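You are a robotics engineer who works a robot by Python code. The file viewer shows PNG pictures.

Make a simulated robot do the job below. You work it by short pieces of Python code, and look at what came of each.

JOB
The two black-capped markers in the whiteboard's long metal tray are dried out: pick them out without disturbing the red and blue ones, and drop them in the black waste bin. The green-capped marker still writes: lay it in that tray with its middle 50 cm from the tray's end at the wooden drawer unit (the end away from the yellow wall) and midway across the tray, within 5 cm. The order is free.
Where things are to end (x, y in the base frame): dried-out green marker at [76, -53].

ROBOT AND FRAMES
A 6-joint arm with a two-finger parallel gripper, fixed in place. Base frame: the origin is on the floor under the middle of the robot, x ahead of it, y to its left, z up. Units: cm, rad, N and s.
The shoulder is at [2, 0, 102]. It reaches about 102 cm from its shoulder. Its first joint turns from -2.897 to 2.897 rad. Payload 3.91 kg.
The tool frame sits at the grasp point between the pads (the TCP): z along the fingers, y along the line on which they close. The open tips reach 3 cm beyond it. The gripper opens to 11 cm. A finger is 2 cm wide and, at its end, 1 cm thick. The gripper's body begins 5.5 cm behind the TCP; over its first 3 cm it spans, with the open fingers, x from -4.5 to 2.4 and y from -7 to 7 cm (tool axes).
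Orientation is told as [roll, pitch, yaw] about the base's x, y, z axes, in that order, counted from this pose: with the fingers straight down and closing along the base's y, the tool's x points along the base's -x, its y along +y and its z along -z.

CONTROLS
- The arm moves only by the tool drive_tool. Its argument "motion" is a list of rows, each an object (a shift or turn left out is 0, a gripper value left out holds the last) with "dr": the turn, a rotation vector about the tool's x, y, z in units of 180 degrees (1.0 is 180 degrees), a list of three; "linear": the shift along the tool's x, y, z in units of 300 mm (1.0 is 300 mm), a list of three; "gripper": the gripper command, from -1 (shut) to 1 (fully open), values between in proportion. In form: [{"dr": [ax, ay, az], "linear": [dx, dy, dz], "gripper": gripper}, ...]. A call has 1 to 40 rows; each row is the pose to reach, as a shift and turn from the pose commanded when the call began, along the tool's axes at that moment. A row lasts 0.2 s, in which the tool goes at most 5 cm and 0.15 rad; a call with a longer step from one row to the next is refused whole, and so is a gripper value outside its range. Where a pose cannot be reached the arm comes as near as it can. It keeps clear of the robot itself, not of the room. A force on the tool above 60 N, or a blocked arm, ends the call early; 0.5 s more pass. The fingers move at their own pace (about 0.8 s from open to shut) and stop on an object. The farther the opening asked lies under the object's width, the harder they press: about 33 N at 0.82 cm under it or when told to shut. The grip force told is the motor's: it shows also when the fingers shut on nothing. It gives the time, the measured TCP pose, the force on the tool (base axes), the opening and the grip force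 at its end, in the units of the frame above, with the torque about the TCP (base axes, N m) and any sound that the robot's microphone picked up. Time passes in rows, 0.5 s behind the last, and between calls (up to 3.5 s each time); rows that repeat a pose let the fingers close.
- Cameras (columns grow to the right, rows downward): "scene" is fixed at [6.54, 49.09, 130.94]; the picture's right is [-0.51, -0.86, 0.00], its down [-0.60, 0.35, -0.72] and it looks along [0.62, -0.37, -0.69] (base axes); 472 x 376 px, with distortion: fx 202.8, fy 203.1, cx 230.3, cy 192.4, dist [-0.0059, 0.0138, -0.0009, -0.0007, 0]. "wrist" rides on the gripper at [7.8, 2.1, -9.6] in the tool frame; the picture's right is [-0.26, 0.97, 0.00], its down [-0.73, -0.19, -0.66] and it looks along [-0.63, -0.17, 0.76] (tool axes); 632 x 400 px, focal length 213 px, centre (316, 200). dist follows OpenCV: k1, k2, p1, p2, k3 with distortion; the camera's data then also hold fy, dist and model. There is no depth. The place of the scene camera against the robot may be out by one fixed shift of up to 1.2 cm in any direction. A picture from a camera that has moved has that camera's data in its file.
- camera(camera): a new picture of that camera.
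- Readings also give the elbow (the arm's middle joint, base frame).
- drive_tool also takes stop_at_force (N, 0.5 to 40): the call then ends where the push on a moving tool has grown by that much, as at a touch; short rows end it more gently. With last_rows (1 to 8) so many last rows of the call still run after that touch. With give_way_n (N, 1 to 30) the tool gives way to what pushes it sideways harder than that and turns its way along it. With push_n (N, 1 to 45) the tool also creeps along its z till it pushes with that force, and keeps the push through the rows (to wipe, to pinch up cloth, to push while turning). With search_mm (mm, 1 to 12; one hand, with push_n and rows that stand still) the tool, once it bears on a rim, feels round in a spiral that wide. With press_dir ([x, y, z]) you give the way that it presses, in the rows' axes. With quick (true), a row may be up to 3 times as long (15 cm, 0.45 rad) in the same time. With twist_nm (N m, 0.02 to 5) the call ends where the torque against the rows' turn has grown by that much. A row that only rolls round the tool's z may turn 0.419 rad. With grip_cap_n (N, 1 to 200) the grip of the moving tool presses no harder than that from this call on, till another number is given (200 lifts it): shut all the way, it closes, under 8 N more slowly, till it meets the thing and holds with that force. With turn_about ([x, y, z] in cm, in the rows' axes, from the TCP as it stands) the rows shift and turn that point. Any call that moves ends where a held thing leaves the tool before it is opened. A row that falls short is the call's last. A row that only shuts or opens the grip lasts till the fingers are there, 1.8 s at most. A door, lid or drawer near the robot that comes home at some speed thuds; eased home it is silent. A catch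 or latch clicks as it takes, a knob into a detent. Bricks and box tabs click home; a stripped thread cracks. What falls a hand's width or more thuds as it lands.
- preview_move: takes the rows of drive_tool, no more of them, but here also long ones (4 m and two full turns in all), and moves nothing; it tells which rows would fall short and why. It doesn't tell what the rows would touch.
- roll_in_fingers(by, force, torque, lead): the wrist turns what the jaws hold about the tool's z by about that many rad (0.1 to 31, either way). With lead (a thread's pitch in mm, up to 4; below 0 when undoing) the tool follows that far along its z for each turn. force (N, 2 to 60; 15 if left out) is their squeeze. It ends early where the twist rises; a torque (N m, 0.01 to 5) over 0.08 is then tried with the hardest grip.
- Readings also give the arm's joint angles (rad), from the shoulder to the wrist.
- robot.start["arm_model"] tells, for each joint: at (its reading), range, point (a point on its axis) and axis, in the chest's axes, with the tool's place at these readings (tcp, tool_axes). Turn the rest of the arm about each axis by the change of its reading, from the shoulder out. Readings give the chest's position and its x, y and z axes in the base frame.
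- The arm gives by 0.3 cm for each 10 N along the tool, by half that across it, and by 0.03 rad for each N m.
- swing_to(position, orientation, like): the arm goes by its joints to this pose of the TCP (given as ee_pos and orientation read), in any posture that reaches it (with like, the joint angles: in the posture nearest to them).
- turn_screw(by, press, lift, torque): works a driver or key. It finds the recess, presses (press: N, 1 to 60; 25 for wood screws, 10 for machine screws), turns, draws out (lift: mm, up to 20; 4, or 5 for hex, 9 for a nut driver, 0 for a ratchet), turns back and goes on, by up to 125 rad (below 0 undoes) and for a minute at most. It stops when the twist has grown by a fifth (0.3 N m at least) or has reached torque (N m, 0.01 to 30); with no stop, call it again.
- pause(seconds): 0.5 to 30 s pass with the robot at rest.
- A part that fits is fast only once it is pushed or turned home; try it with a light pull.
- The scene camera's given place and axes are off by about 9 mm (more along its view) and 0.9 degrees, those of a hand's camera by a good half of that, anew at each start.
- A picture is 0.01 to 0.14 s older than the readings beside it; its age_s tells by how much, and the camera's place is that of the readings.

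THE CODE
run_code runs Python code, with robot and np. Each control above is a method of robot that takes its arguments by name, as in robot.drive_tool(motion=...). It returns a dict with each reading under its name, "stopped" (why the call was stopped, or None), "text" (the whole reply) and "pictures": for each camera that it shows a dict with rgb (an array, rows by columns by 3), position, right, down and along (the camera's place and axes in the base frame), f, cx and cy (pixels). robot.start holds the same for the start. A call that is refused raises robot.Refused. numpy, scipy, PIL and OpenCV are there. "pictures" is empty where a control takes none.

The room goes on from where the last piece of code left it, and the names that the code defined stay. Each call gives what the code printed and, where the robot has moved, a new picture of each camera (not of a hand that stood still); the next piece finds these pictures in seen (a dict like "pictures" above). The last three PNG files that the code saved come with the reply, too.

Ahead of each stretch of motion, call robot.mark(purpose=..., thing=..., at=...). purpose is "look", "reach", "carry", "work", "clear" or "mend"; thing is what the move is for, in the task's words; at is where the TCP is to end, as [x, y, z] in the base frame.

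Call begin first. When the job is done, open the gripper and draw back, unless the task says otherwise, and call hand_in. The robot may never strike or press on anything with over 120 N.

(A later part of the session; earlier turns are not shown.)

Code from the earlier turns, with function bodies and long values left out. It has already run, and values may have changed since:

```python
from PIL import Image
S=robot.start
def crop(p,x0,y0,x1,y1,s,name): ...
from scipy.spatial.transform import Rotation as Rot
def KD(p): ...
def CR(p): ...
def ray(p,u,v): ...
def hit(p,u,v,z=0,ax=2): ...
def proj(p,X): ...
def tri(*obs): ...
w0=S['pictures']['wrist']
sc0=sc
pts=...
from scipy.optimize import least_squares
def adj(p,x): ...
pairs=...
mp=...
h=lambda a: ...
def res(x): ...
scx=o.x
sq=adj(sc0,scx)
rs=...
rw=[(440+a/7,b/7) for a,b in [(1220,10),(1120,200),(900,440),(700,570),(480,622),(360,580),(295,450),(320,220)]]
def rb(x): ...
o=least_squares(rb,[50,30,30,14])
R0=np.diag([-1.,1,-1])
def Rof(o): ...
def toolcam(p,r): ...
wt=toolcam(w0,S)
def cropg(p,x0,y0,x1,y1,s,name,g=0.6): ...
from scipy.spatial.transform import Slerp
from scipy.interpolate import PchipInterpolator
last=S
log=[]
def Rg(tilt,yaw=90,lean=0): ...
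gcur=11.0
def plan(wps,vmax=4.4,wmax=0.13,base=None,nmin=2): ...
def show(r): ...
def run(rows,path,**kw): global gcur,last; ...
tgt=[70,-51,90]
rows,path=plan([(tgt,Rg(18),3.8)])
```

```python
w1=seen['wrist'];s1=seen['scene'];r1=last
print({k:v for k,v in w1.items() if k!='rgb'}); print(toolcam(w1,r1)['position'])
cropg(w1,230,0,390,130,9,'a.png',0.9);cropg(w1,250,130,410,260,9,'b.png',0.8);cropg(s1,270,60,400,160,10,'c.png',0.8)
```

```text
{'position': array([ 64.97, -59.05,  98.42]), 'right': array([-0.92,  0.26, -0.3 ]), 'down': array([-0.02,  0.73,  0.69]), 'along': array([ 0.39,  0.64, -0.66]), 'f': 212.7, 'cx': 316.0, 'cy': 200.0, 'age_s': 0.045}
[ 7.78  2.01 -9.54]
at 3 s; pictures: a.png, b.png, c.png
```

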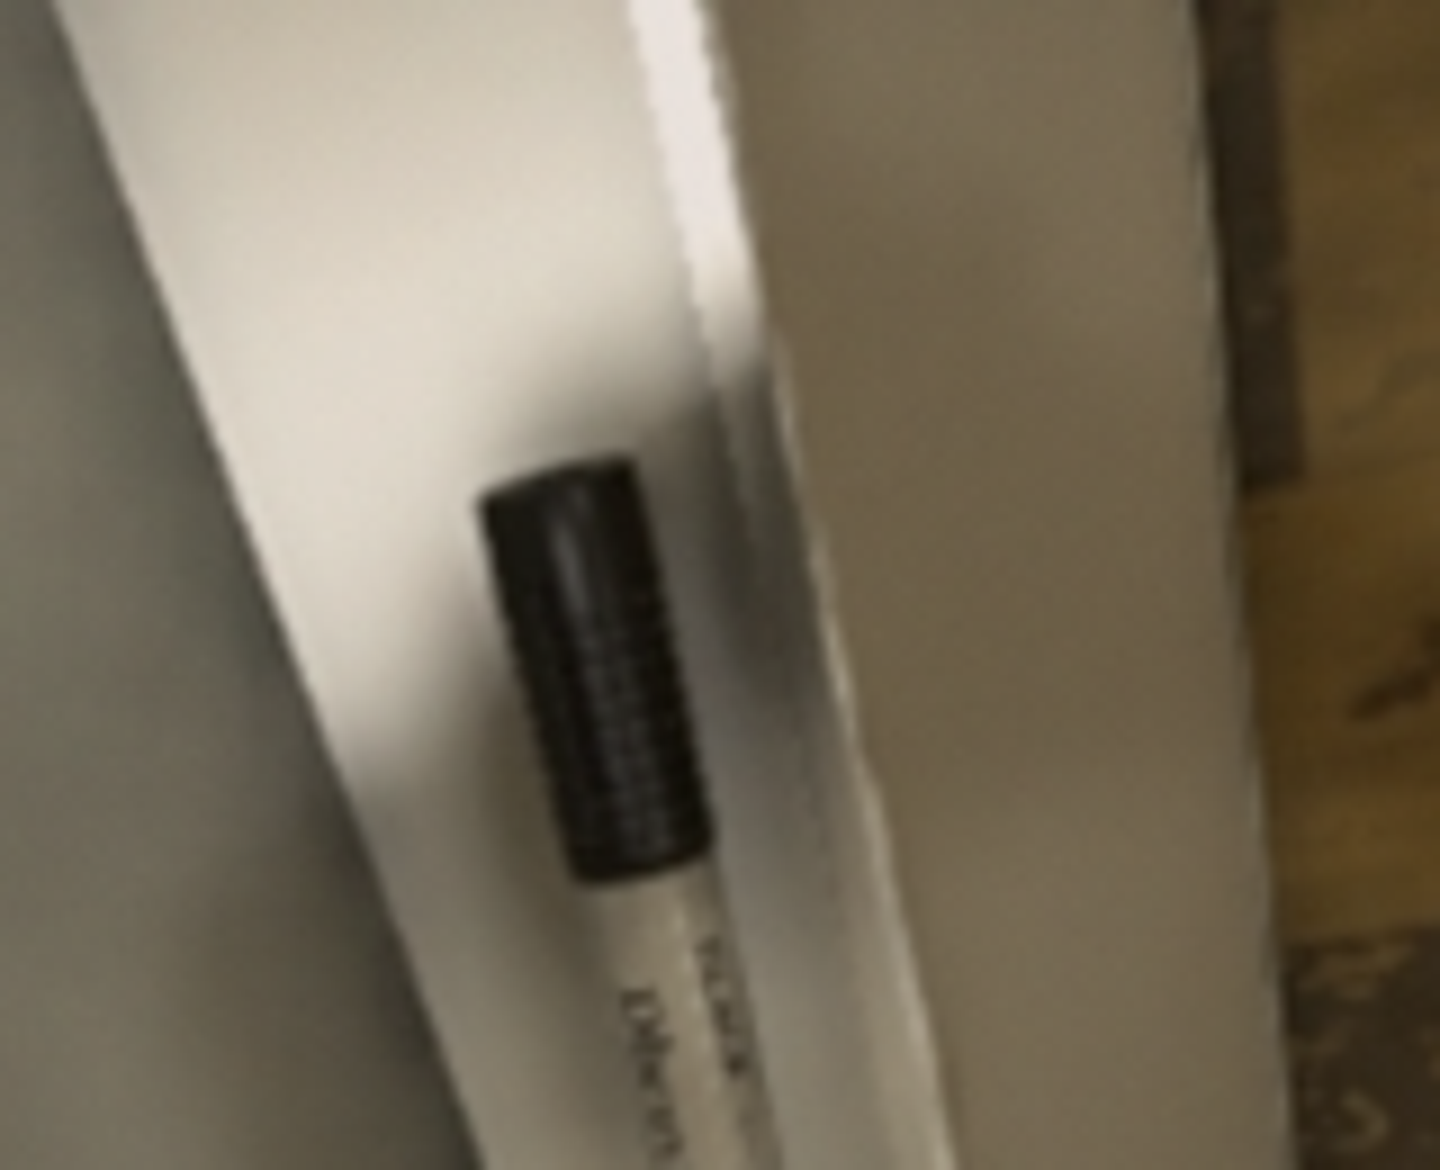

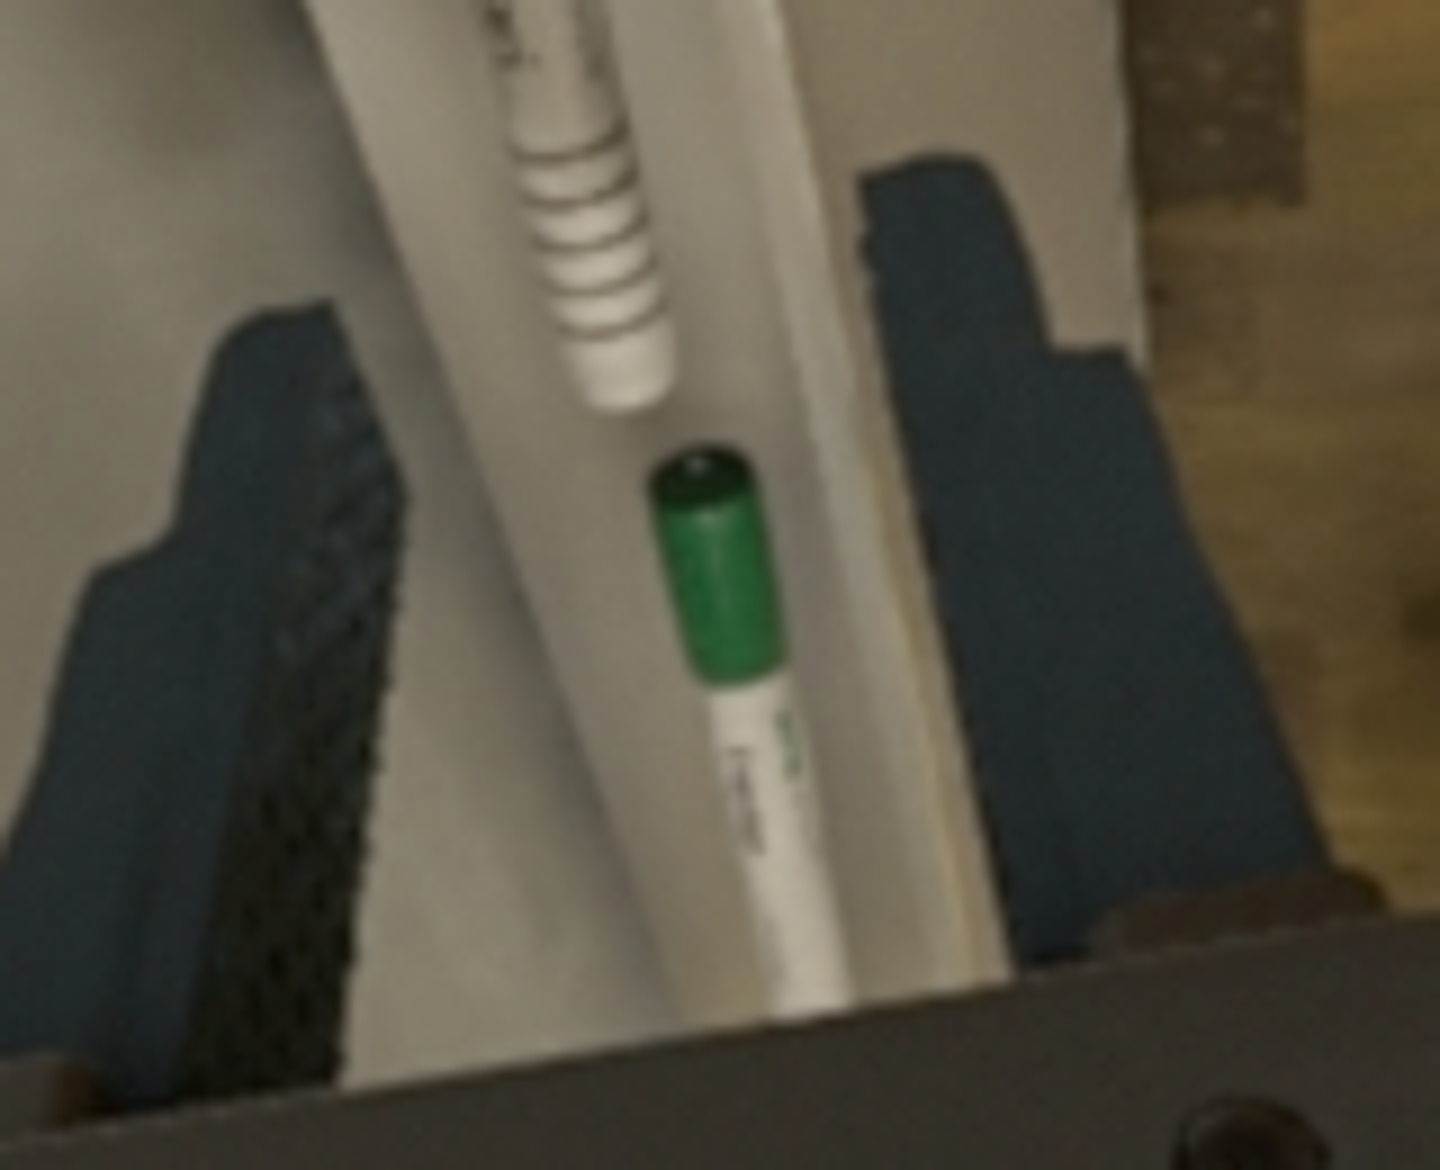

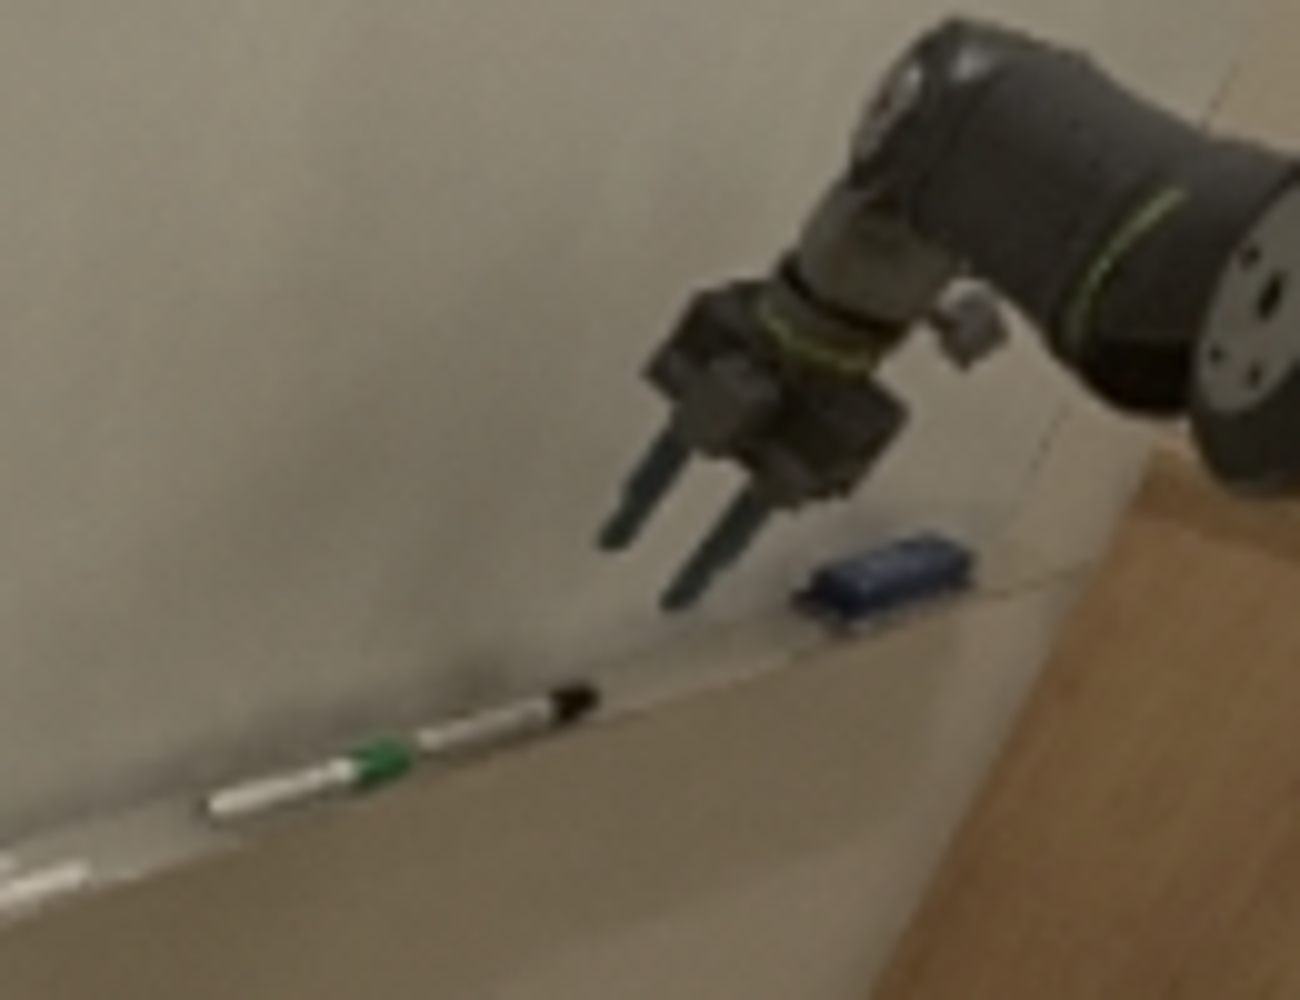

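```python
def wadj(p,x):
    # mount error in the camera's own axes
    q=dict(p);C=CR(p);R=C@Rot.from_rotvec(x[:3]).as_matrix()
    q['right'],q['down'],q['along']=R.T;q['position']=np.array(p['position'])+C@x[3:6];return q
A=lambda a,b:(230+a/9,b/9); B=lambda a,b:(250+a/9,130+b/9); C=lambda a,b:(270+a/10,60+b/10)
views={'w0':(w0,S),'w1':(w1,r1),'s':(sc0,None)}
lines={'wall':[('w0',(483/2.5,439/2.5)),('w0',(875/2.5,345/2.5)),('w0',(1575/2.5,174/2.5)),('w1',A(1195,5)),('w1',A(1240,490)),('w1',A(1293,1150)),('w1',B(1145,330)),('s',(40/3,1040/3)),('s',(480/3,828/3)),('s',(170,235+35.2)),('s',(170+72,235)),('s',(1030/3,565/3))],
'back':[('w0',(130,301)),('w0',(512+400/12,200+522/12)),('w0',(512+700/12,200+480/12)),('w1',A(55,0)),('w1',A(270,600)),('w1',A(482,1165)),('w1',B(305,0)),('w1',B(530,600)),('s',(110,130+515/8)),('s',(110+900/8,130+230/8)),('s',(200/3,622/3))],
'lip':[('w0',(109,294.8)),('w0',(512+200/12,200+372/12)),('w0',(512+1400/12,200+195/12)),('w1',A(715,0)),('w1',A(835,620)),('w1',A(955,1165)),('w1',B(780,5)),('w1',B(850,330)),('s',(110,130+590/8)),('s',(110+1060/8,130+247/8))]}
points={'cabw':[('w0',(483/2.5,439/2.5)),('s',(1030/3,565/3))],'cabf':[('w0',(345/2.5,265/2.5)),('s',(1150/3,645/3))],
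'f1':[('w0',(995/2.5,270/2.5)),('s',(170+73.8,235+12.2)),('w1',B(1303,202))],'f2':[('w0',(868/2.5,302/2.5)),('s',(811/3,700/3))],
'f3':[('w0',(785/2.5,357/2.5)),('w1',A(1303,482))],
'b2cap':[('w1',A(555,475)),('s',C(592,697))],'b2tail':[('w1',B(625,372)),('s',C(420,742))],'gcap':[('w1',B(700,478)),('s',C(408,757))]}
floorp=['cabw','cabf','f1','f2','f3']
tips=[('w0',[1,5.5,3],(380+124/6,120+100/6)),('w0',[-1,5.5,3],(380+126/6,120+250/6)),('w0',[1,-5.5,3],(110+778/6,160+87/6)),('w0',[-1,-5.5,3],(110+849/6,160+203/6)),
('w1',[1,1.92,3],B(858,178)),('w1',[1,-1.92,3],B(332,298)),('w1',[-1,-1.92,3],B(408,490))]
stips=[(r1,[0,-2.4,3],C(612,545)),(r1,[0,2.4,3],C(676,607))]
def solve(verbose=True):
    pn=list(points);ln=list(lines)
    def cams(x): return {k:(adj(v[0],x[6:12]) if k=='s' else wadj(v[0],x[:6])) for k,v in views.items()}
    def res(x):
        c=cams(x);r=[];yaw=x[12];hw,tz=x[13:15];L=x[15:15+2*len(ln)].reshape(-1,2);P=x[15+2*len(ln):].reshape(-1,3)
        for n,(lx,lz) in zip(ln,L):
            for k,uv in lines[n]:
                o,d=ray(c[k],*uv);nn=np.cross(np.array([lx,0,lz])-o,[yaw,1,0]);nn/=np.linalg.norm(nn);r.append(nn@d*230/0.6)
        r.append(L[0,1]/0.05)
        for n,X in zip(pn,P):
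            for k,uv in points[n]: r+=list((proj(c[k],X)[0]-uv)/0.8)
            if n in floorp:r.append(X[2]/0.05)
        for k,t,uv in tips:
            r+=list((proj(wadj(wnom,x[:6]),[t[0]*hw,t[1],tz])[0]-uv)/0.8)
        for rd,t,uv in stips: r+=list((proj(c['s'],np.array(rd['ee_pos'])+Rof(rd['orientation'])@[t[0],t[1],tz])[0]-uv)/0.8)
        r+=list(x[:3]/0.007)+list(x[3:6]/0.35)+list(x[6:9]/0.012)+list(x[9:12]/0.8)+[(hw-1)/0.1,(tz-3)/0.2]
        return np.array(r)
    x0=np.r_[np.zeros(13),1,3,80,0,79.5,76,72,77]
    for n in pn: x0=np.r_[x0,tri(*[(views[k][0],*uv) for k,uv in points[n]])[0]]
    o=least_squares(res,x0);x=o.x;sd=np.sqrt(np.diag(np.linalg.inv(o.jac.T@o.jac)))
    if verbose:
        print('wrist',x[:3]*57.3,x[3:6],'scene',x[6:9]*57.3,x[9:12],'yaw',x[12]*57.3,'hw,tz',x[13:15],sd[13:15])
        for i,n in enumerate(ln):print(n,x[15+2*i:17+2*i],sd[15+2*i:17+2*i])
        for i,n in enumerate(pn):j=15+2*len(ln)+3*i;print(n,x[j:j+3],sd[j:j+3])
        print('rms',np.sqrt(np.mean(o.fun**2)),'max',np.abs(o.fun).max(),np.argmax(np.abs(o.fun)))
    return x,cams(x)
wnom=toolcam(w0,S);wnom['position']=np.array([7.8,2.08,-9.58])
X,cm=solve()
```

```text
wrist [ 0.26  0.19 -0.07] [-0.19  0.05  0.22] scene [-0.51 -0.08  1.06] [-0.56  0.31  1.11] yaw 0.12018322293119403 hw,tz [0.92 3.08] [0.02 0.17]
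wall [79.78 -0.  ] [0.19 0.05]
back [79.55 75.77] [0.29 0.3 ]
lip [72.56 76.71] [0.23 0.26]
cabw [  78.99 -118.26    0.  ] [0.57 0.63 0.05]
cabf [  38.19 -119.06    0.  ] [0.43 0.55 0.05]
f1 [70.73  0.64  0.  ] [0.3  0.28 0.05]
f2 [ 70.62 -23.97   0.  ] [0.38 0.38 0.05]
f3 [ 77.2  -42.76   0.  ] [0.28 0.25 0.05]
b2cap [ 75.1  -56.98  76.77] [0.24 0.08 0.5 ]
b2tail [ 75.83 -43.74  76.85] [0.2  0.26 0.38]
gcap [ 75.07 -41.82  76.94] [0.19 0.28 0.37]
rms 0.5887419508776481 max 2.0590773189377387 81
at 3 s; pictures: none, as the robot has not moved
```

```python
c1=cm['w1']
def cyl(c,a,b,z):
    o,d1=ray(c,*a);_,d2=ray(c,*b);m=d1+d2;P=o+m*(z-o[2])/m[2]
    dd=lambda d:abs(np.cross(d,[0,1,0])@(P-o))/np.linalg.norm(np.cross(d,[0,1,0]))
    return P,round(dd(d1)+dd(d2),2)
for n,a,b in [('cap end',A(482,510),A(640,470)),('cap base',A(568,865),A(715,835)),('body',B(513,150),B(630,130)),('tail',B(565,335),B(668,320)),('gcap',B(692,670),B(787,655)),('gbody',B(768,990),B(850,978))]: print(n,cyl(c1,a,b,76.7))
print('crease',hit(c1,*A(632,0),75.8),hit(c1,*A(710,370),75.8),hit(c1,*B(815,440),75.8))
wc=wadj(wnom,X[:6])
for a in [(858,178),(900,162),(945,152),(985,162),(1010,200),(1055,345),(1125,348),(1190,520),(1240,620),(1335,865)]: print('R',hit(wc,*B(*a),0.92,0))
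for a in [(332,298),(280,310),(240,320),(215,355),(170,535),(95,575),(40,750)]: print('L',hit(wc,*B(*a),0.92,0))
for x in (2.4,2.2,2.0):
  print(x,[hit(wc,u,v,x,0) for u,v in [(488,219.5),(537,279),(163,272),(132,327),(528,292),(135,337)]])
```

```text
cap end (array([ 75.12, -56.84,  76.7 ]), np.float64(1.67))
cap base (array([ 75.36, -53.35,  76.7 ]), np.float64(1.71))
body (array([ 75.67, -47.46,  76.7 ]), np.float64(1.59))
tail (array([ 75.83, -44.43,  76.7 ]), np.float64(1.49))
gcap (array([ 75.42, -37.68,  76.7 ]), np.float64(1.59))
gbody (array([ 75.9 , -28.86,  76.7 ]), np.float64(1.61))
crease [ 73.52 -60.17  75.8 ] [ 73.58 -57.38  75.8 ] [ 73.58 -41.6   75.8 ]
R [0.92 2.02 3.05]
R [0.92 2.34 3.13]
R [0.92 2.66 3.12]
R [0.92 2.9  2.85]
R [0.92 2.98 2.26]
R [0.92 2.95 0.45]
R [0.92 3.33 0.26]
R [ 0.92  3.32 -1.41]
R [ 0.92  3.37 -2.24]
R [ 0.92  3.36 -3.87]
L [ 0.92 -1.97  3.12]
L [ 0.92 -2.39  3.12]
L [ 0.92 -2.72  3.12]
L [ 0.92 -2.85  2.68]
L [ 0.92 -2.82  0.49]
L [ 0.92 -3.29  0.23]
L [ 0.92 -3.29 -1.4 ]
2.4 [array([ 2.4 ,  5.33, -5.38]), array([ 2.4 ,  5.3 , -7.13]), array([ 2.4 , -5.2 , -5.36]), array([ 2.4 , -5.13, -7.14]), array([ 2.4 ,  4.97, -7.37]), array([ 2.4 , -4.8 , -7.43])]
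2.2 [array([ 2.2 ,  5.46, -5.23]), array([ 2.2 ,  5.43, -7.04]), array([ 2.2 , -5.47, -5.2 ]), array([ 2.2 , -5.39, -7.06]), array([ 2.2 ,  5.09, -7.29]), array([ 2.2 , -5.05, -7.35])]
2.0 [array([ 2.  ,  5.59, -5.08]), array([ 2.  ,  5.56, -6.95]), array([ 2.  , -5.74, -5.05]), array([ 2.  , -5.66, -6.97]), array([ 2.  ,  5.21, -7.21]), array([ 2.  , -5.31, -7.27])]
at 3 s; pictures: none, as the robot has not moved
```

```python
Rk=Rg(16,90,7);M=np.array([75.7,-47.5,76.6]);zt=Rk[:,2]
tgt=M-zt*(3.1+2.0)
rows,path=plan([(tgt,Rk,2.9)],vmax=2.5)
print(len(rows),tgt,robot.preview_move(motion=plan([(M-zt*2.6,Rk,2.9)])[0])['text'])
robot.mark(purpose='reach',thing='black-capped marker',at=[float(a) for a in M-zt*2.9])
r=run(rows,path)
```

```text
7 [ 74.3  -46.88  81.47] every row is in reach
{'stopped': None, 'time': 5.4, 'ee_pos': [74.46, -46.66, 81.51], 'orientation': [-0.283, 0.124, 1.537], 'ft_force': [-0.1, -0.3, 0.4], 'moment': [0.02, -0.01, 0.01], 'width': 3.08, 'grasp_force': 0.1, 'joint angles': [0.583, 1.429, 0.0, 0.314, 0.051, 1.094, -2.154]}
["joints allow a turn about the tool's z of: [5.061, -0.873]"]
at 5 s; pictures: scene, wrist
```

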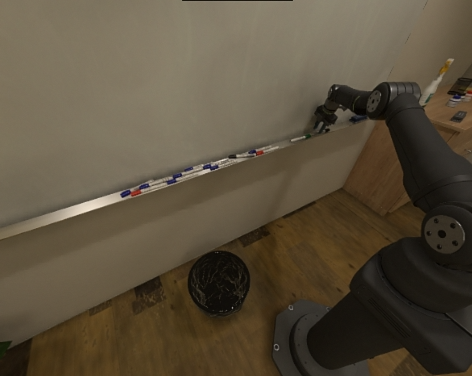

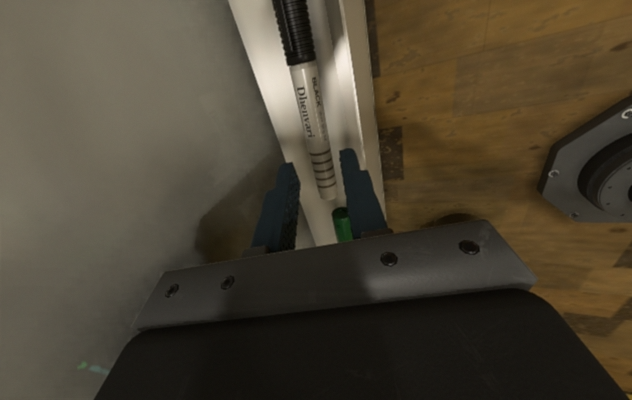

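```python
w2=seen['wrist'];r2=last;views['w2']=(w2,r2)
cropg(w2,220,0,380,130,9,'a.png',0.9);cropg(w2,250,130,410,260,9,'b.png',0.8)
```

```text
at 5 s; pictures: a.png, b.png
```

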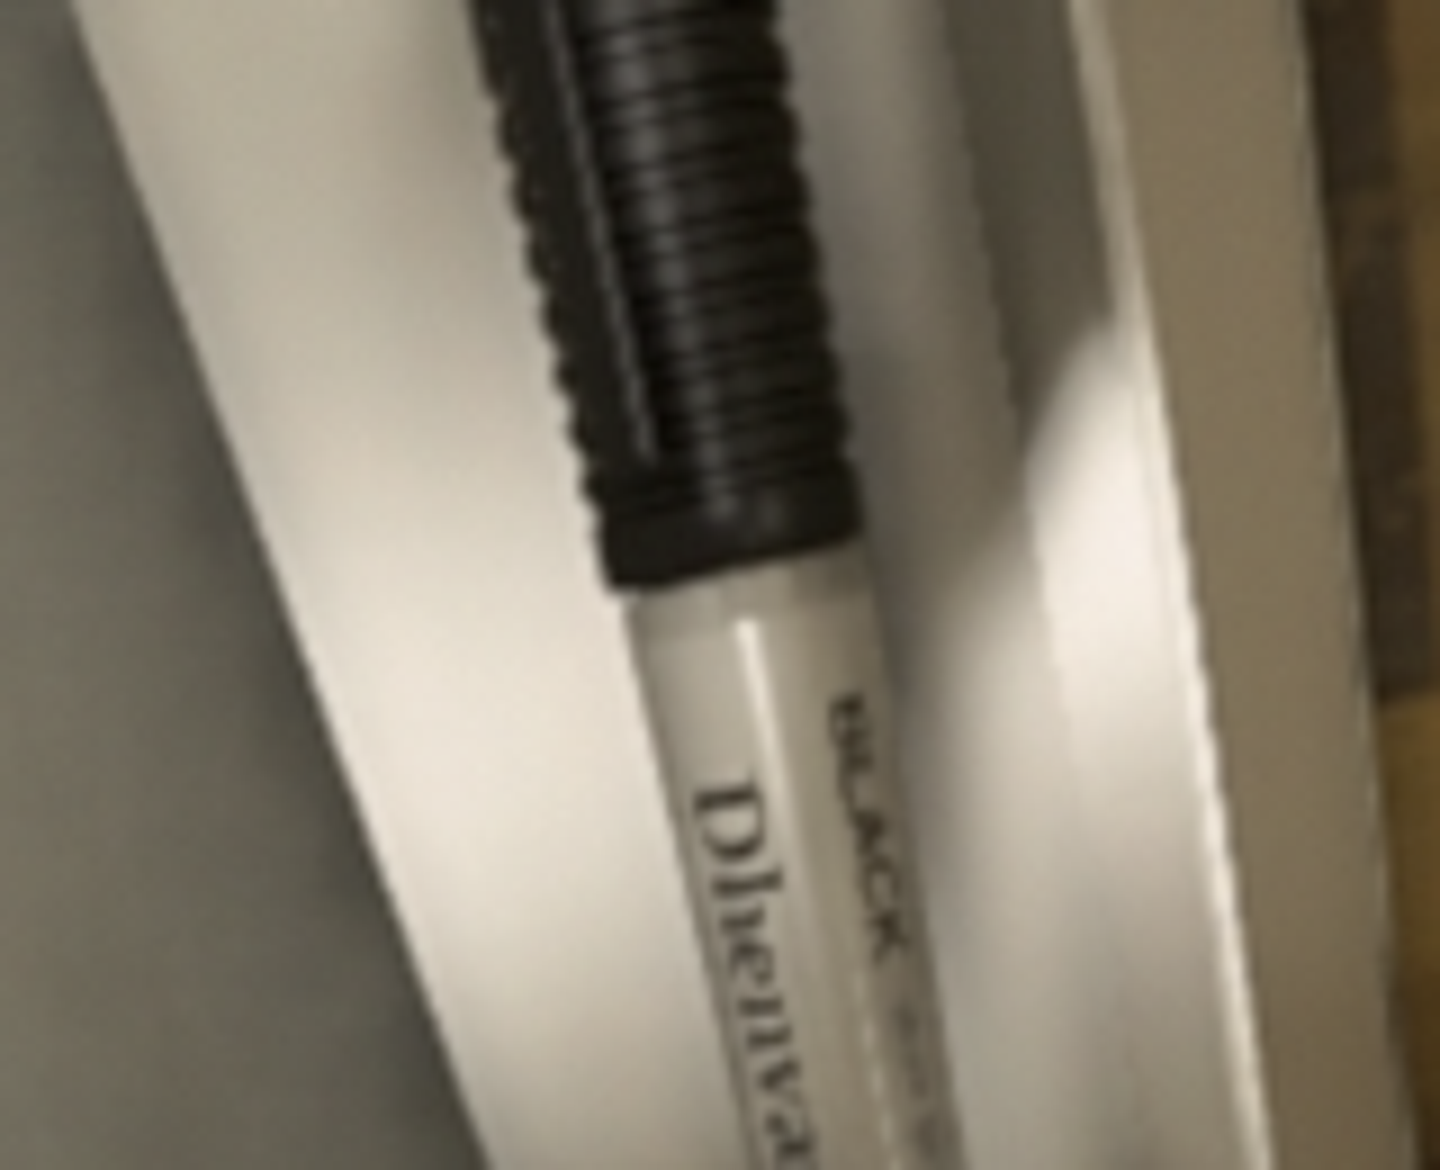

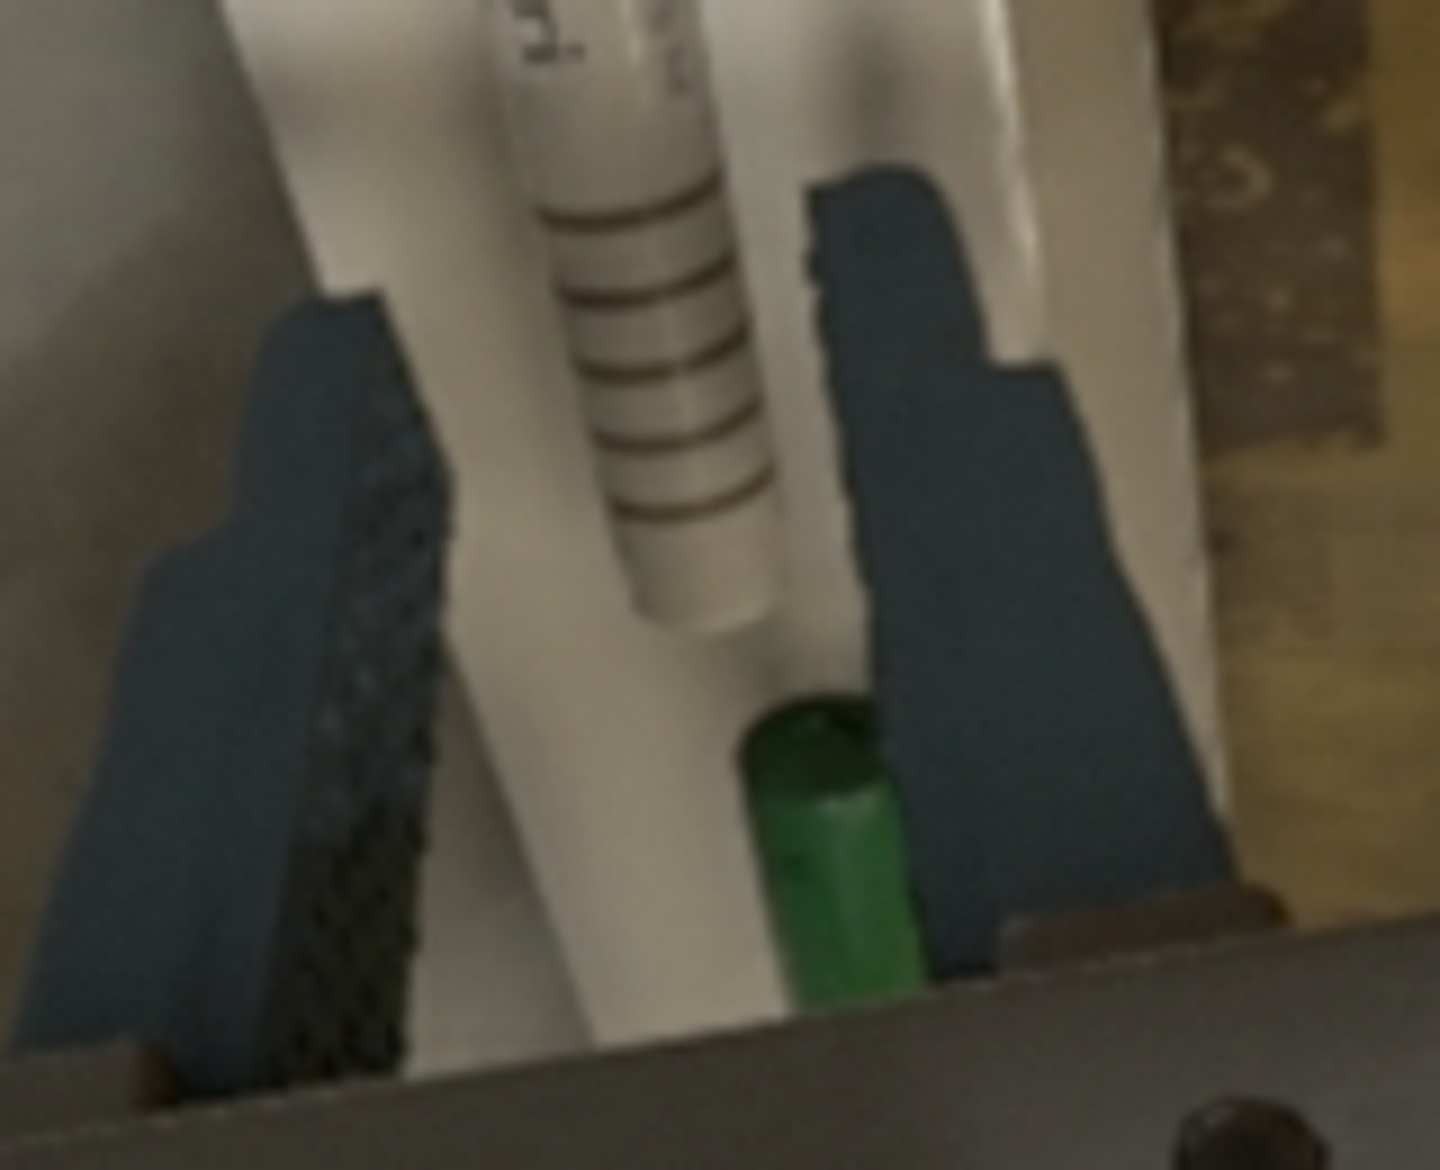

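```python
A2=lambda a,b:(220+a/9,b/9)
lines['wall']+=[('w2',A2(1302,5)),('w2',A2(1372,690)),('w2',B(1192,450))]
lines['back']+=[('w2',A2(75,0)),('w2',A2(283,600)),('w2',A2(495,1165)),('w2',B(222,0)),('w2',B(595,1040))]
lines['lip']+=[('w2',A2(1100,0)),('w2',A2(1195,600)),('w2',A2(1272,1165)),('w2',B(1003,5))]
points['f1'].append(('w2',B(1383,438)));points['f3'].append(('w2',A2(1436,690)))
points['b2tail'].append(('w2',B(705,572)));points['gcap'].append(('w2',B(815,745)))
points['ring1']=[('w1',B(571,140)),('w2',B(630,192))];points['ring5']=[('w1',B(614,316)),('w2',B(692,482))]
points['capb']=[('w1',A(643,858)),('w2',A2(737,558))]
X,cm=solve();c2=cm['w2']
for z in(76.4,76.7):
  for n,a,b in [('cap base',A2(607,565),A2(862,515)),('ring1',B(536,208),B(724,176)),('ring5',B(608,497),B(777,467))]:
    P,d=cyl(c2,a,b,z);print(n,P,d,Rof(r2['orientation']).T@(P-r2['ee_pos']))
```

```text
wrist [ 0.36  0.33 -0.09] [-0.23  0.12  0.16] scene [-0.44  0.08  1.22] [-0.72  0.11  1.46] yaw 8.530488828105054e-05 hw,tz [0.92 3.02] [0.02 0.16]
wall [79.39  0.  ] [0.16 0.05]
back [79.17 76.02] [0.25 0.27]
lip [72.26 77.06] [0.18 0.2 ]
cabw [  78.94 -117.88    0.  ] [0.54 0.6  0.05]
cabf [  38.21 -118.82    0.  ] [0.4  0.53 0.05]
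f1 [70.27  0.61  0.  ] [0.24 0.24 0.05]
f2 [ 70.46 -23.76   0.  ] [0.38 0.37 0.05]
f3 [ 76.87 -42.85   0.  ] [0.22 0.2  0.05]
b2cap [ 75.11 -56.99  76.75] [0.24 0.08 0.5 ]
b2tail [ 75.74 -43.77  76.86] [0.17 0.24 0.38]
gcap [ 75.02 -41.8   76.97] [0.15 0.27 0.36]
ring1 [ 75.28 -47.81  77.41] [0.35 0.36 0.81]
ring5 [ 75.15 -45.45  77.99] [0.61 0.86 1.41]
capb [ 75.2 -53.3  76.9] [0.13 0.05 0.32]
rms 0.7110324634503771 max 2.2166367331883516 35
cap base [ 75.35 -53.41  76.4 ] 1.77 [6.03 0.57 5.98]
ring1 [ 75.68 -47.41  76.4 ] 1.62 [0.07 0.24 5.3 ]
ring5 [ 75.8  -44.51  76.4 ] 1.6 [-2.81  0.12  4.96]
cap base [ 75.24 -53.4   76.7 ] 1.73 [6.06 0.6  5.66]
ring1 [ 75.56 -47.53  76.7 ] 1.59 [0.23 0.28 5.  ]
ring5 [ 75.68 -44.68  76.7 ] 1.57 [-2.6   0.16  4.66]
at 5 s; pictures: none, as the robot has not moved
```

```python
def rowsT(sh,g):
    g=[g]*len(sh) if np.isscalar(g) else g
    return [{'linear':[float(a)/30 for a in s],'gripper':float(2*w/11-1)} for s,w in zip(sh,g)],[(None,None,g[-1])]
sh=[[0.1,0.25,0.3],[0.15,0.35,0.75],[0.2,0.35,1.2],[0.2,0.35,1.45]]+[[0.2,0.35,z] for z in np.arange(1.6,2.71,0.1)]
r=run(*rowsT(sh,2.5),stop_at_force=2.5)
cropg(r['pictures']['wrist'],240,100,400,250,8,'a.png',0.8)
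```

```text
{'stopped': "stopped in row 8: the force on the tool changed by as much as was asked; the commanded pose now lies on the row's line, as far along as the tool got", 'time': 7.4, 'ee_pos': [74.52, -47.18, 79.87], 'orientation': [-0.283, 0.124, 1.537], 'ft_force': [0.1, 0.2, 0.2], 'moment': [0.03, 0.0, 0.01], 'width': 2.47, 'grasp_force': 0.0, 'joint angles': [0.588, 1.464, 0.0, 0.283, 0.052, 1.091, -2.159]}
["joints allow a turn about the tool's z of: [5.061, -0.698]", "stopped in row 8: the force on the tool changed by as much as was asked; the commanded pose now lies on the row's line, as far along as the tool got"]
Traceback (most recent call last):
  File "code13", line 7, in <module>
    cropg(r['pictures']['wrist'],240,100,400,250,8,'a.png',0.8)
          ~~~~~~~~~~~~~^^^^^^^^^
KeyError: 'wrist'
at 7 s; pictures: scene, wrist
```

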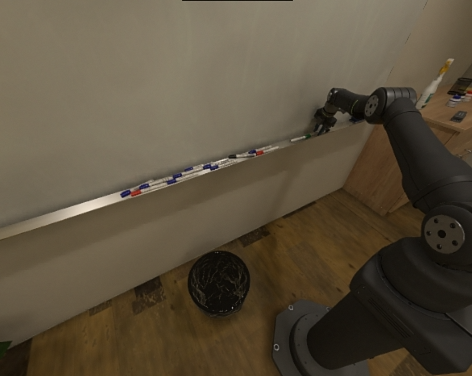

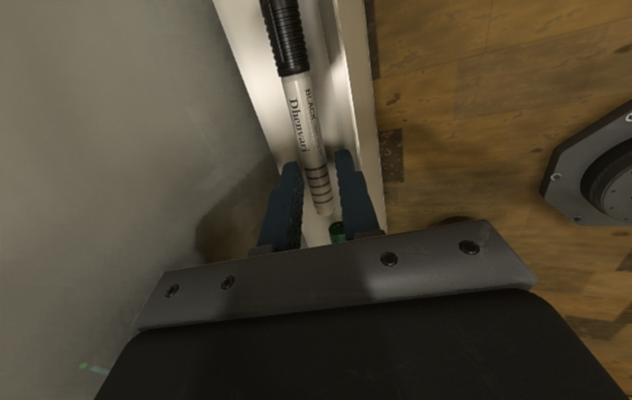

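```python
w3=seen['wrist'];r3=last;views['w3']=(w3,r3)
cropg(w3,220,0,380,130,9,'a.png',0.9);cropg(w3,250,130,410,260,9,'b.png',0.8);cropg(seen['scene'],280,80,370,150,14,'c.png',0.7)
```

```text
at 7 s; pictures: a.png, b.png, c.png
```

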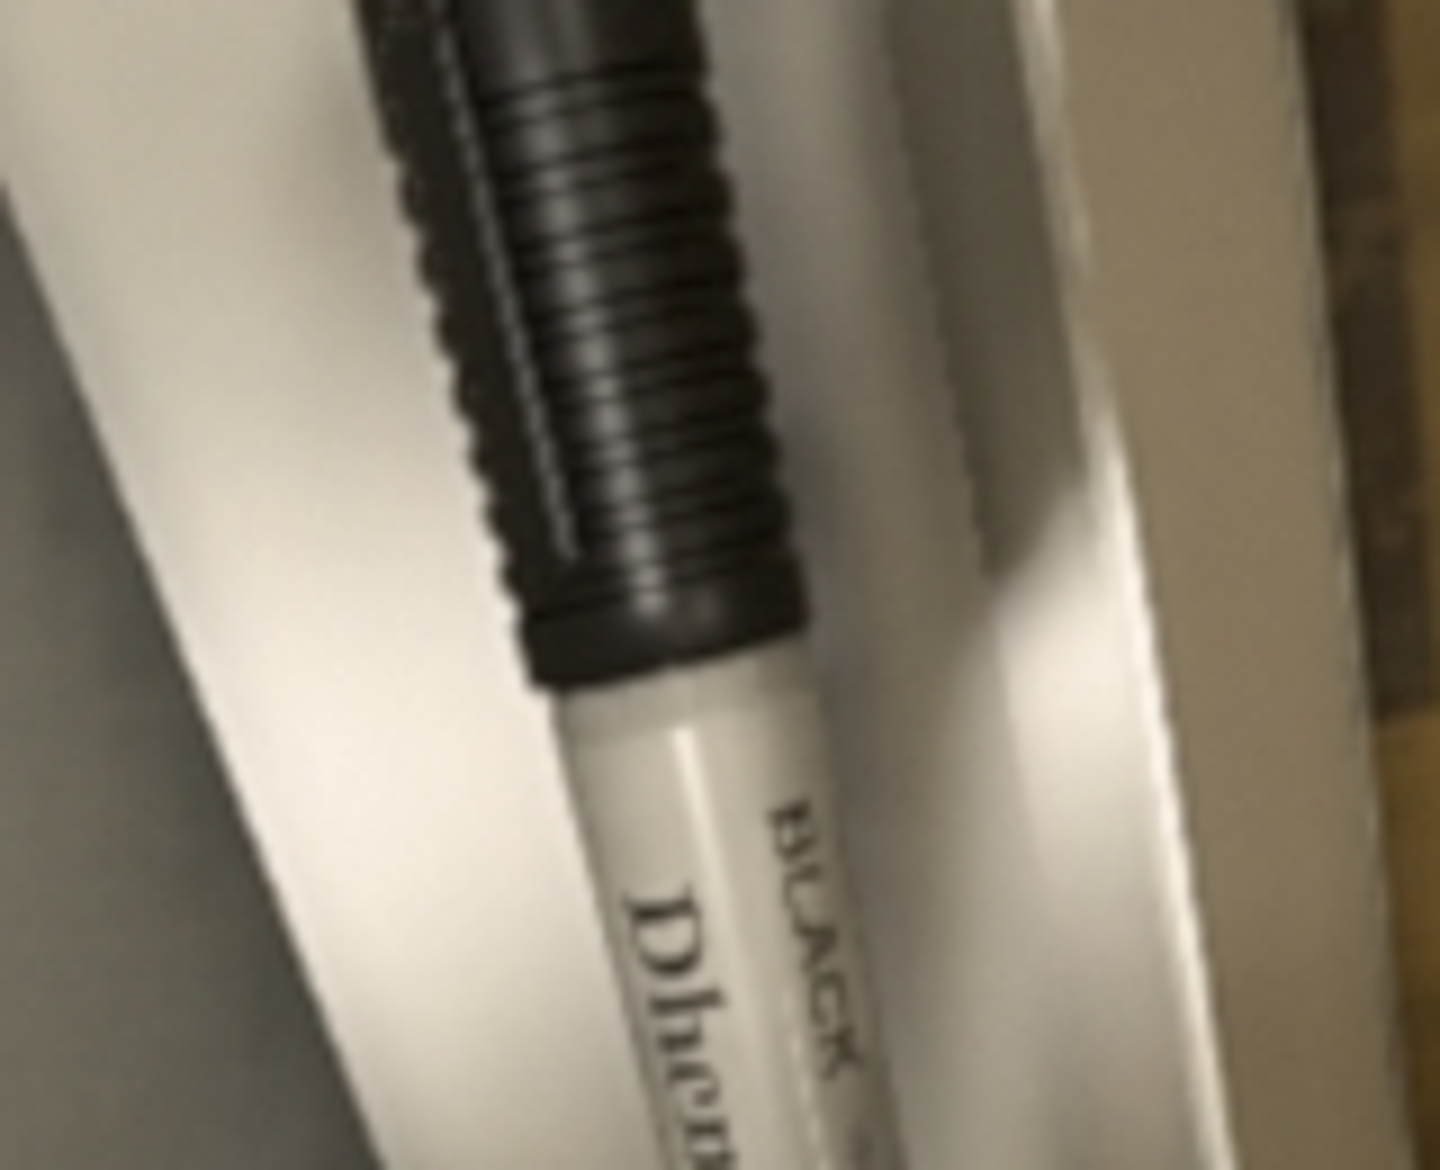

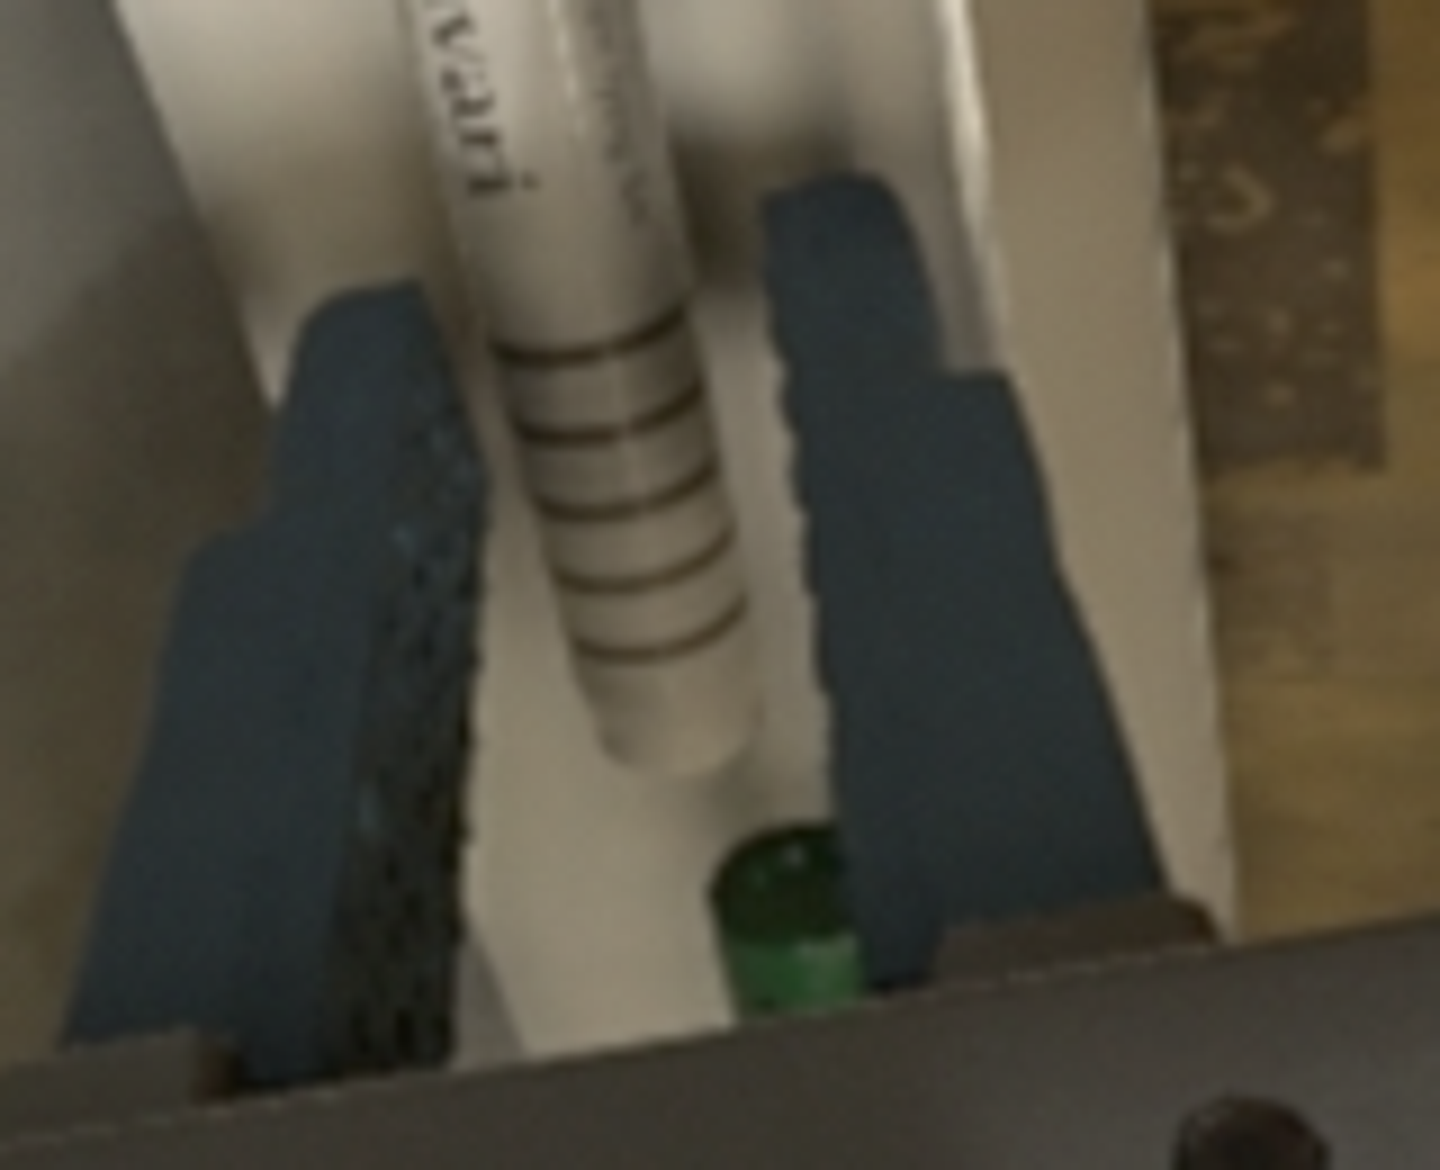

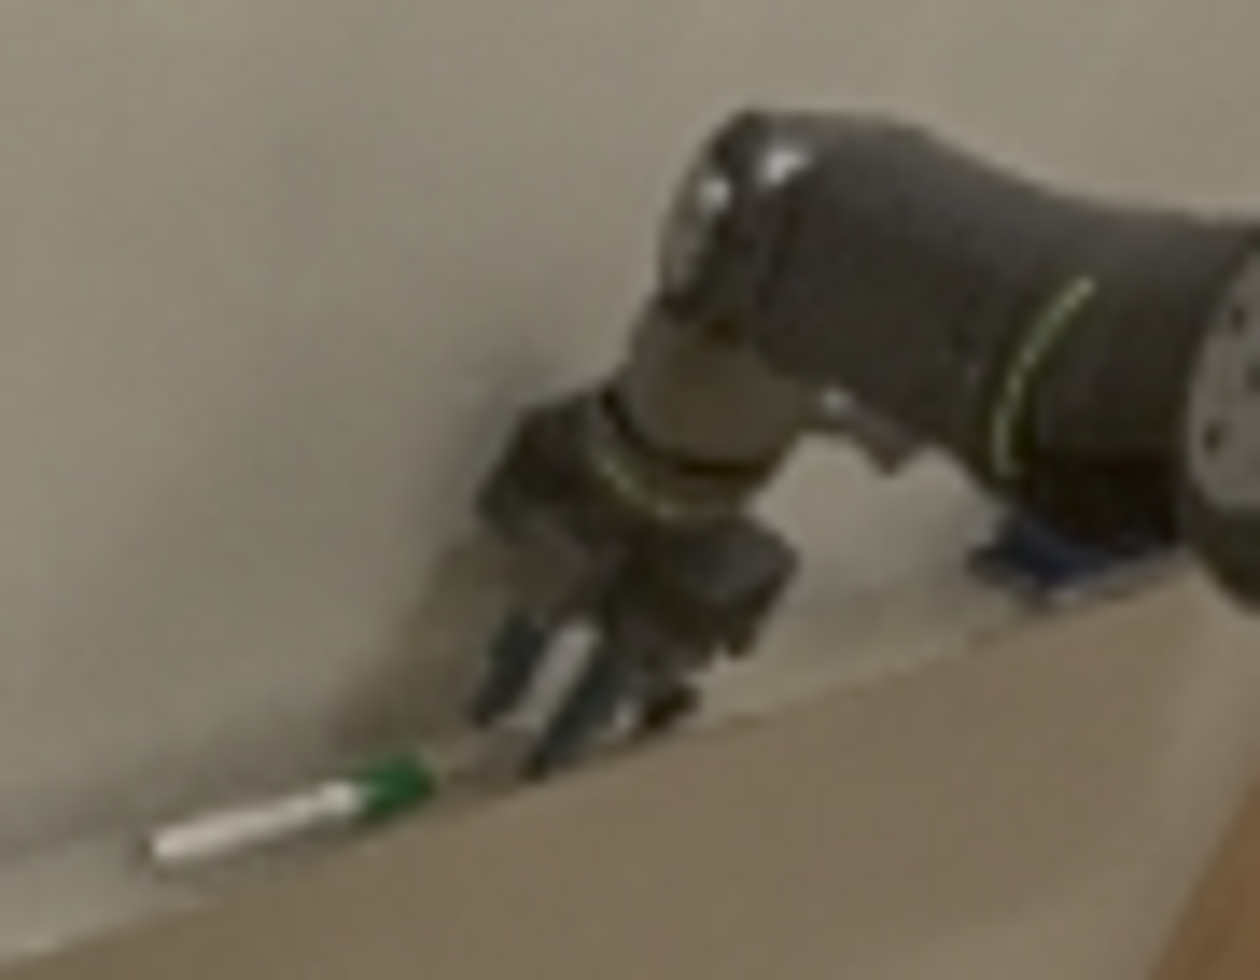

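```python
lines['wall']+=[('w3',A2(1295,5)),('w3',A2(1373,710)),('w3',B(1198,470))]
lines['back']+=[('w3',A2(0,180)),('w3',A2(200,700)),('w3',A2(385,1165)),('w3',B(117,0)),('w3',B(520,1050))]
lines['lip']+=[('w3',A2(1052,0)),('w3',A2(1152,600)),('w3',A2(1237,1165)),('w3',B(968,5))]
lines['crease']=[('w1',A(632,0)),('w1',A(710,370)),('w1',B(815,440)),('w2',A2(940,0)),('w2',A2(1020,420)),('w2',A2(1065,700)),('w3',A2(885,0)),('w3',A2(985,560)),('w3',A2(1025,800))]
points['capb'].append(('w3',A2(672,652)));points['ring1'].append(('w3',B(590,322)));points['ring5'].append(('w3',B(659,615)));points['gcap'].append(('w3',B(792,885)))
import inspect
L0={'wall':[80,0],'back':[79.5,76],'lip':[72,77],'crease':[73.4,76]}
cyls={'capb':[('w1',A(568,865),A(715,835)),('w2',A2(607,565),A2(862,515)),('w3',A2(527,660),A2(807,600))],'ring1':[('w1',B(513,150),B(630,130)),('w2',B(536,208),B(724,176)),('w3',B(489,340),B(690,305))]}
def solve(verbose=True):
    pn=list(points);ln=list(lines)
    def cams(x): return {k:(adj(v[0],x[6:12]) if k=='s' else wadj(v[0],x[:6])) for k,v in views.items()}
    def res(x):
        c=cams(x);r=[];yaw=x[12];hw,tz=x[13:15];L=x[15:15+2*len(ln)].reshape(-1,2);P=x[15+2*len(ln):].reshape(-1,3)
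        for n,(lx,lz) in zip(ln,L):
            for k,uv in lines[n]:
                o,d=ray(c[k],*uv);nn=np.cross(np.array([lx,0,lz])-o,[yaw,1,0]);nn/=np.linalg.norm(nn);r.append(nn@d*230/0.6)
        r.append(L[0,1]/0.05);r.append((L[1,1]-L[3,1])/0.1)
        for n,X in zip(pn,P):
            for k,uv in points[n]: r+=list((proj(c[k],X)[0]-uv)/0.8)
            if n in floorp:r.append(X[2]/0.05)
        for k,t,uv in tips:
            r+=list((proj(wadj(wnom,x[:6]),[t[0]*hw,t[1],tz])[0]-uv)/0.8)
        for rd,t,uv in stips: r+=list((proj(c['s'],np.array(rd['ee_pos'])+Rof(rd['orientation'])@[t[0],t[1],tz])[0]-uv)/0.8)
        r+=list(x[:3]/0.007)+list(x[3:6]/0.35)+list(x[6:9]/0.012)+list(x[9:12]/0.8)+[(hw-1)/0.1,(tz-3)/0.2]
        return np.array(r)
    x0=np.r_[np.zeros(13),1,3,np.ravel([L0[n] for n in ln])]
    for n in pn: x0=np.r_[x0,tri(*[(views[k][0],*uv) for k,uv in points[n]])[0]]
    o=least_squares(res,x0);x=o.x;sd=np.sqrt(np.diag(np.linalg.inv(o.jac.T@o.jac)))
    if verbose:
        print('wrist',x[:3]*57.3,x[3:6],'scene',x[6:9]*57.3,x[9:12],'yaw',x[12]*57.3,'hw,tz',x[13:15],sd[13:15])
        for i,n in enumerate(ln):print(n,x[15+2*i:17+2*i],sd[15+2*i:17+2*i])
        for i,n in enumerate(pn):j=15+2*len(ln)+3*i;print(n,x[j:j+3],sd[j:j+3])
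        print('rms',np.sqrt(np.mean(o.fun**2)),'max',np.abs(o.fun).max(),np.argmax(np.abs(o.fun)))
    return x,cams(x)
X,cm=solve()
for z in (76.3,76.6,76.9,77.2):
    print(z,{n:[float(cyl(cm[k],a,b,z)[1]) for k,a,b in v] for n,v in cyls.items()}, Rof(r3['orientation']).T@(cyl(cm['w3'],*cyls['ring1'][2][1:],z)[0]-r3['ee_pos']))
T=lambda r,p:np.array(r['ee_pos'])+Rof(r['orientation'])@np.array(p,float)
print('low tip',T(r3,[-1,2.2,3.05]),'rail',T(r3,[2.4,-5.45,-5.3]),T(r3,[-2.4,-5.45,-5.3]),T(r3,[-4.5,-5.45,-5.3]))
```

```text
wrist [ 0.31  0.31 -0.17] [-0.22  0.13  0.14] scene [-0.47  0.06  1.29] [-0.83  0.05  1.46] yaw -0.12274066272607416 hw,tz [0.92 2.99] [0.02 0.15]
wall [79.41  0.  ] [0.15 0.05]
back [78.94 76.26] [0.21 0.23]
lip [72.17 77.1 ] [0.17 0.2 ]
crease [73.25 76.29] [0.18 0.24]
cabw [  79.15 -118.11    0.  ] [0.53 0.59 0.05]
cabf [  38.36 -119.08    0.  ] [0.39 0.52 0.05]
f1 [70.32  0.59  0.  ] [0.24 0.24 0.05]
f2 [ 70.51 -23.86   0.  ] [0.37 0.37 0.05]
f3 [ 76.97 -42.84   0.  ] [0.21 0.2  0.05]
b2cap [ 75.11 -56.99  76.81] [0.24 0.08 0.5 ]
b2tail [ 75.72 -43.78  76.9 ] [0.17 0.24 0.38]
gcap [ 75.03 -41.81  77.01] [0.14 0.26 0.34]
ring1 [ 75.26 -47.84  77.51] [0.31 0.32 0.71]
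ring5 [ 75.52 -44.96  77.19] [0.4  0.58 0.9 ]
capb [ 75.22 -53.27  76.92] [0.13 0.05 0.31]
rms 0.7389149632266243 max 1.9924150449772782 143
76.3 {'capb': [1.75, 1.78, 1.81], 'ring1': [1.62, 1.64, 1.64]} [-0.39 -0.27  3.77]
76.6 {'capb': [1.73, 1.75, 1.77], 'ring1': [1.6, 1.6, 1.6]} [-0.21 -0.22  3.47]
76.9 {'capb': [1.7, 1.71, 1.73], 'ring1': [1.58, 1.57, 1.57]} [-0.03 -0.18  3.16]
77.2 {'capb': [1.68, 1.67, 1.69], 'ring1': [1.56, 1.54, 1.53]} [ 0.15 -0.13  2.86]
low tip [ 73.28 -46.58  76.23] rail [ 78.22 -48.87  86.73] [ 78.38 -44.11  86.13] [ 78.45 -42.03  85.87]
at 7 s; pictures: none, as the robot has not moved
```

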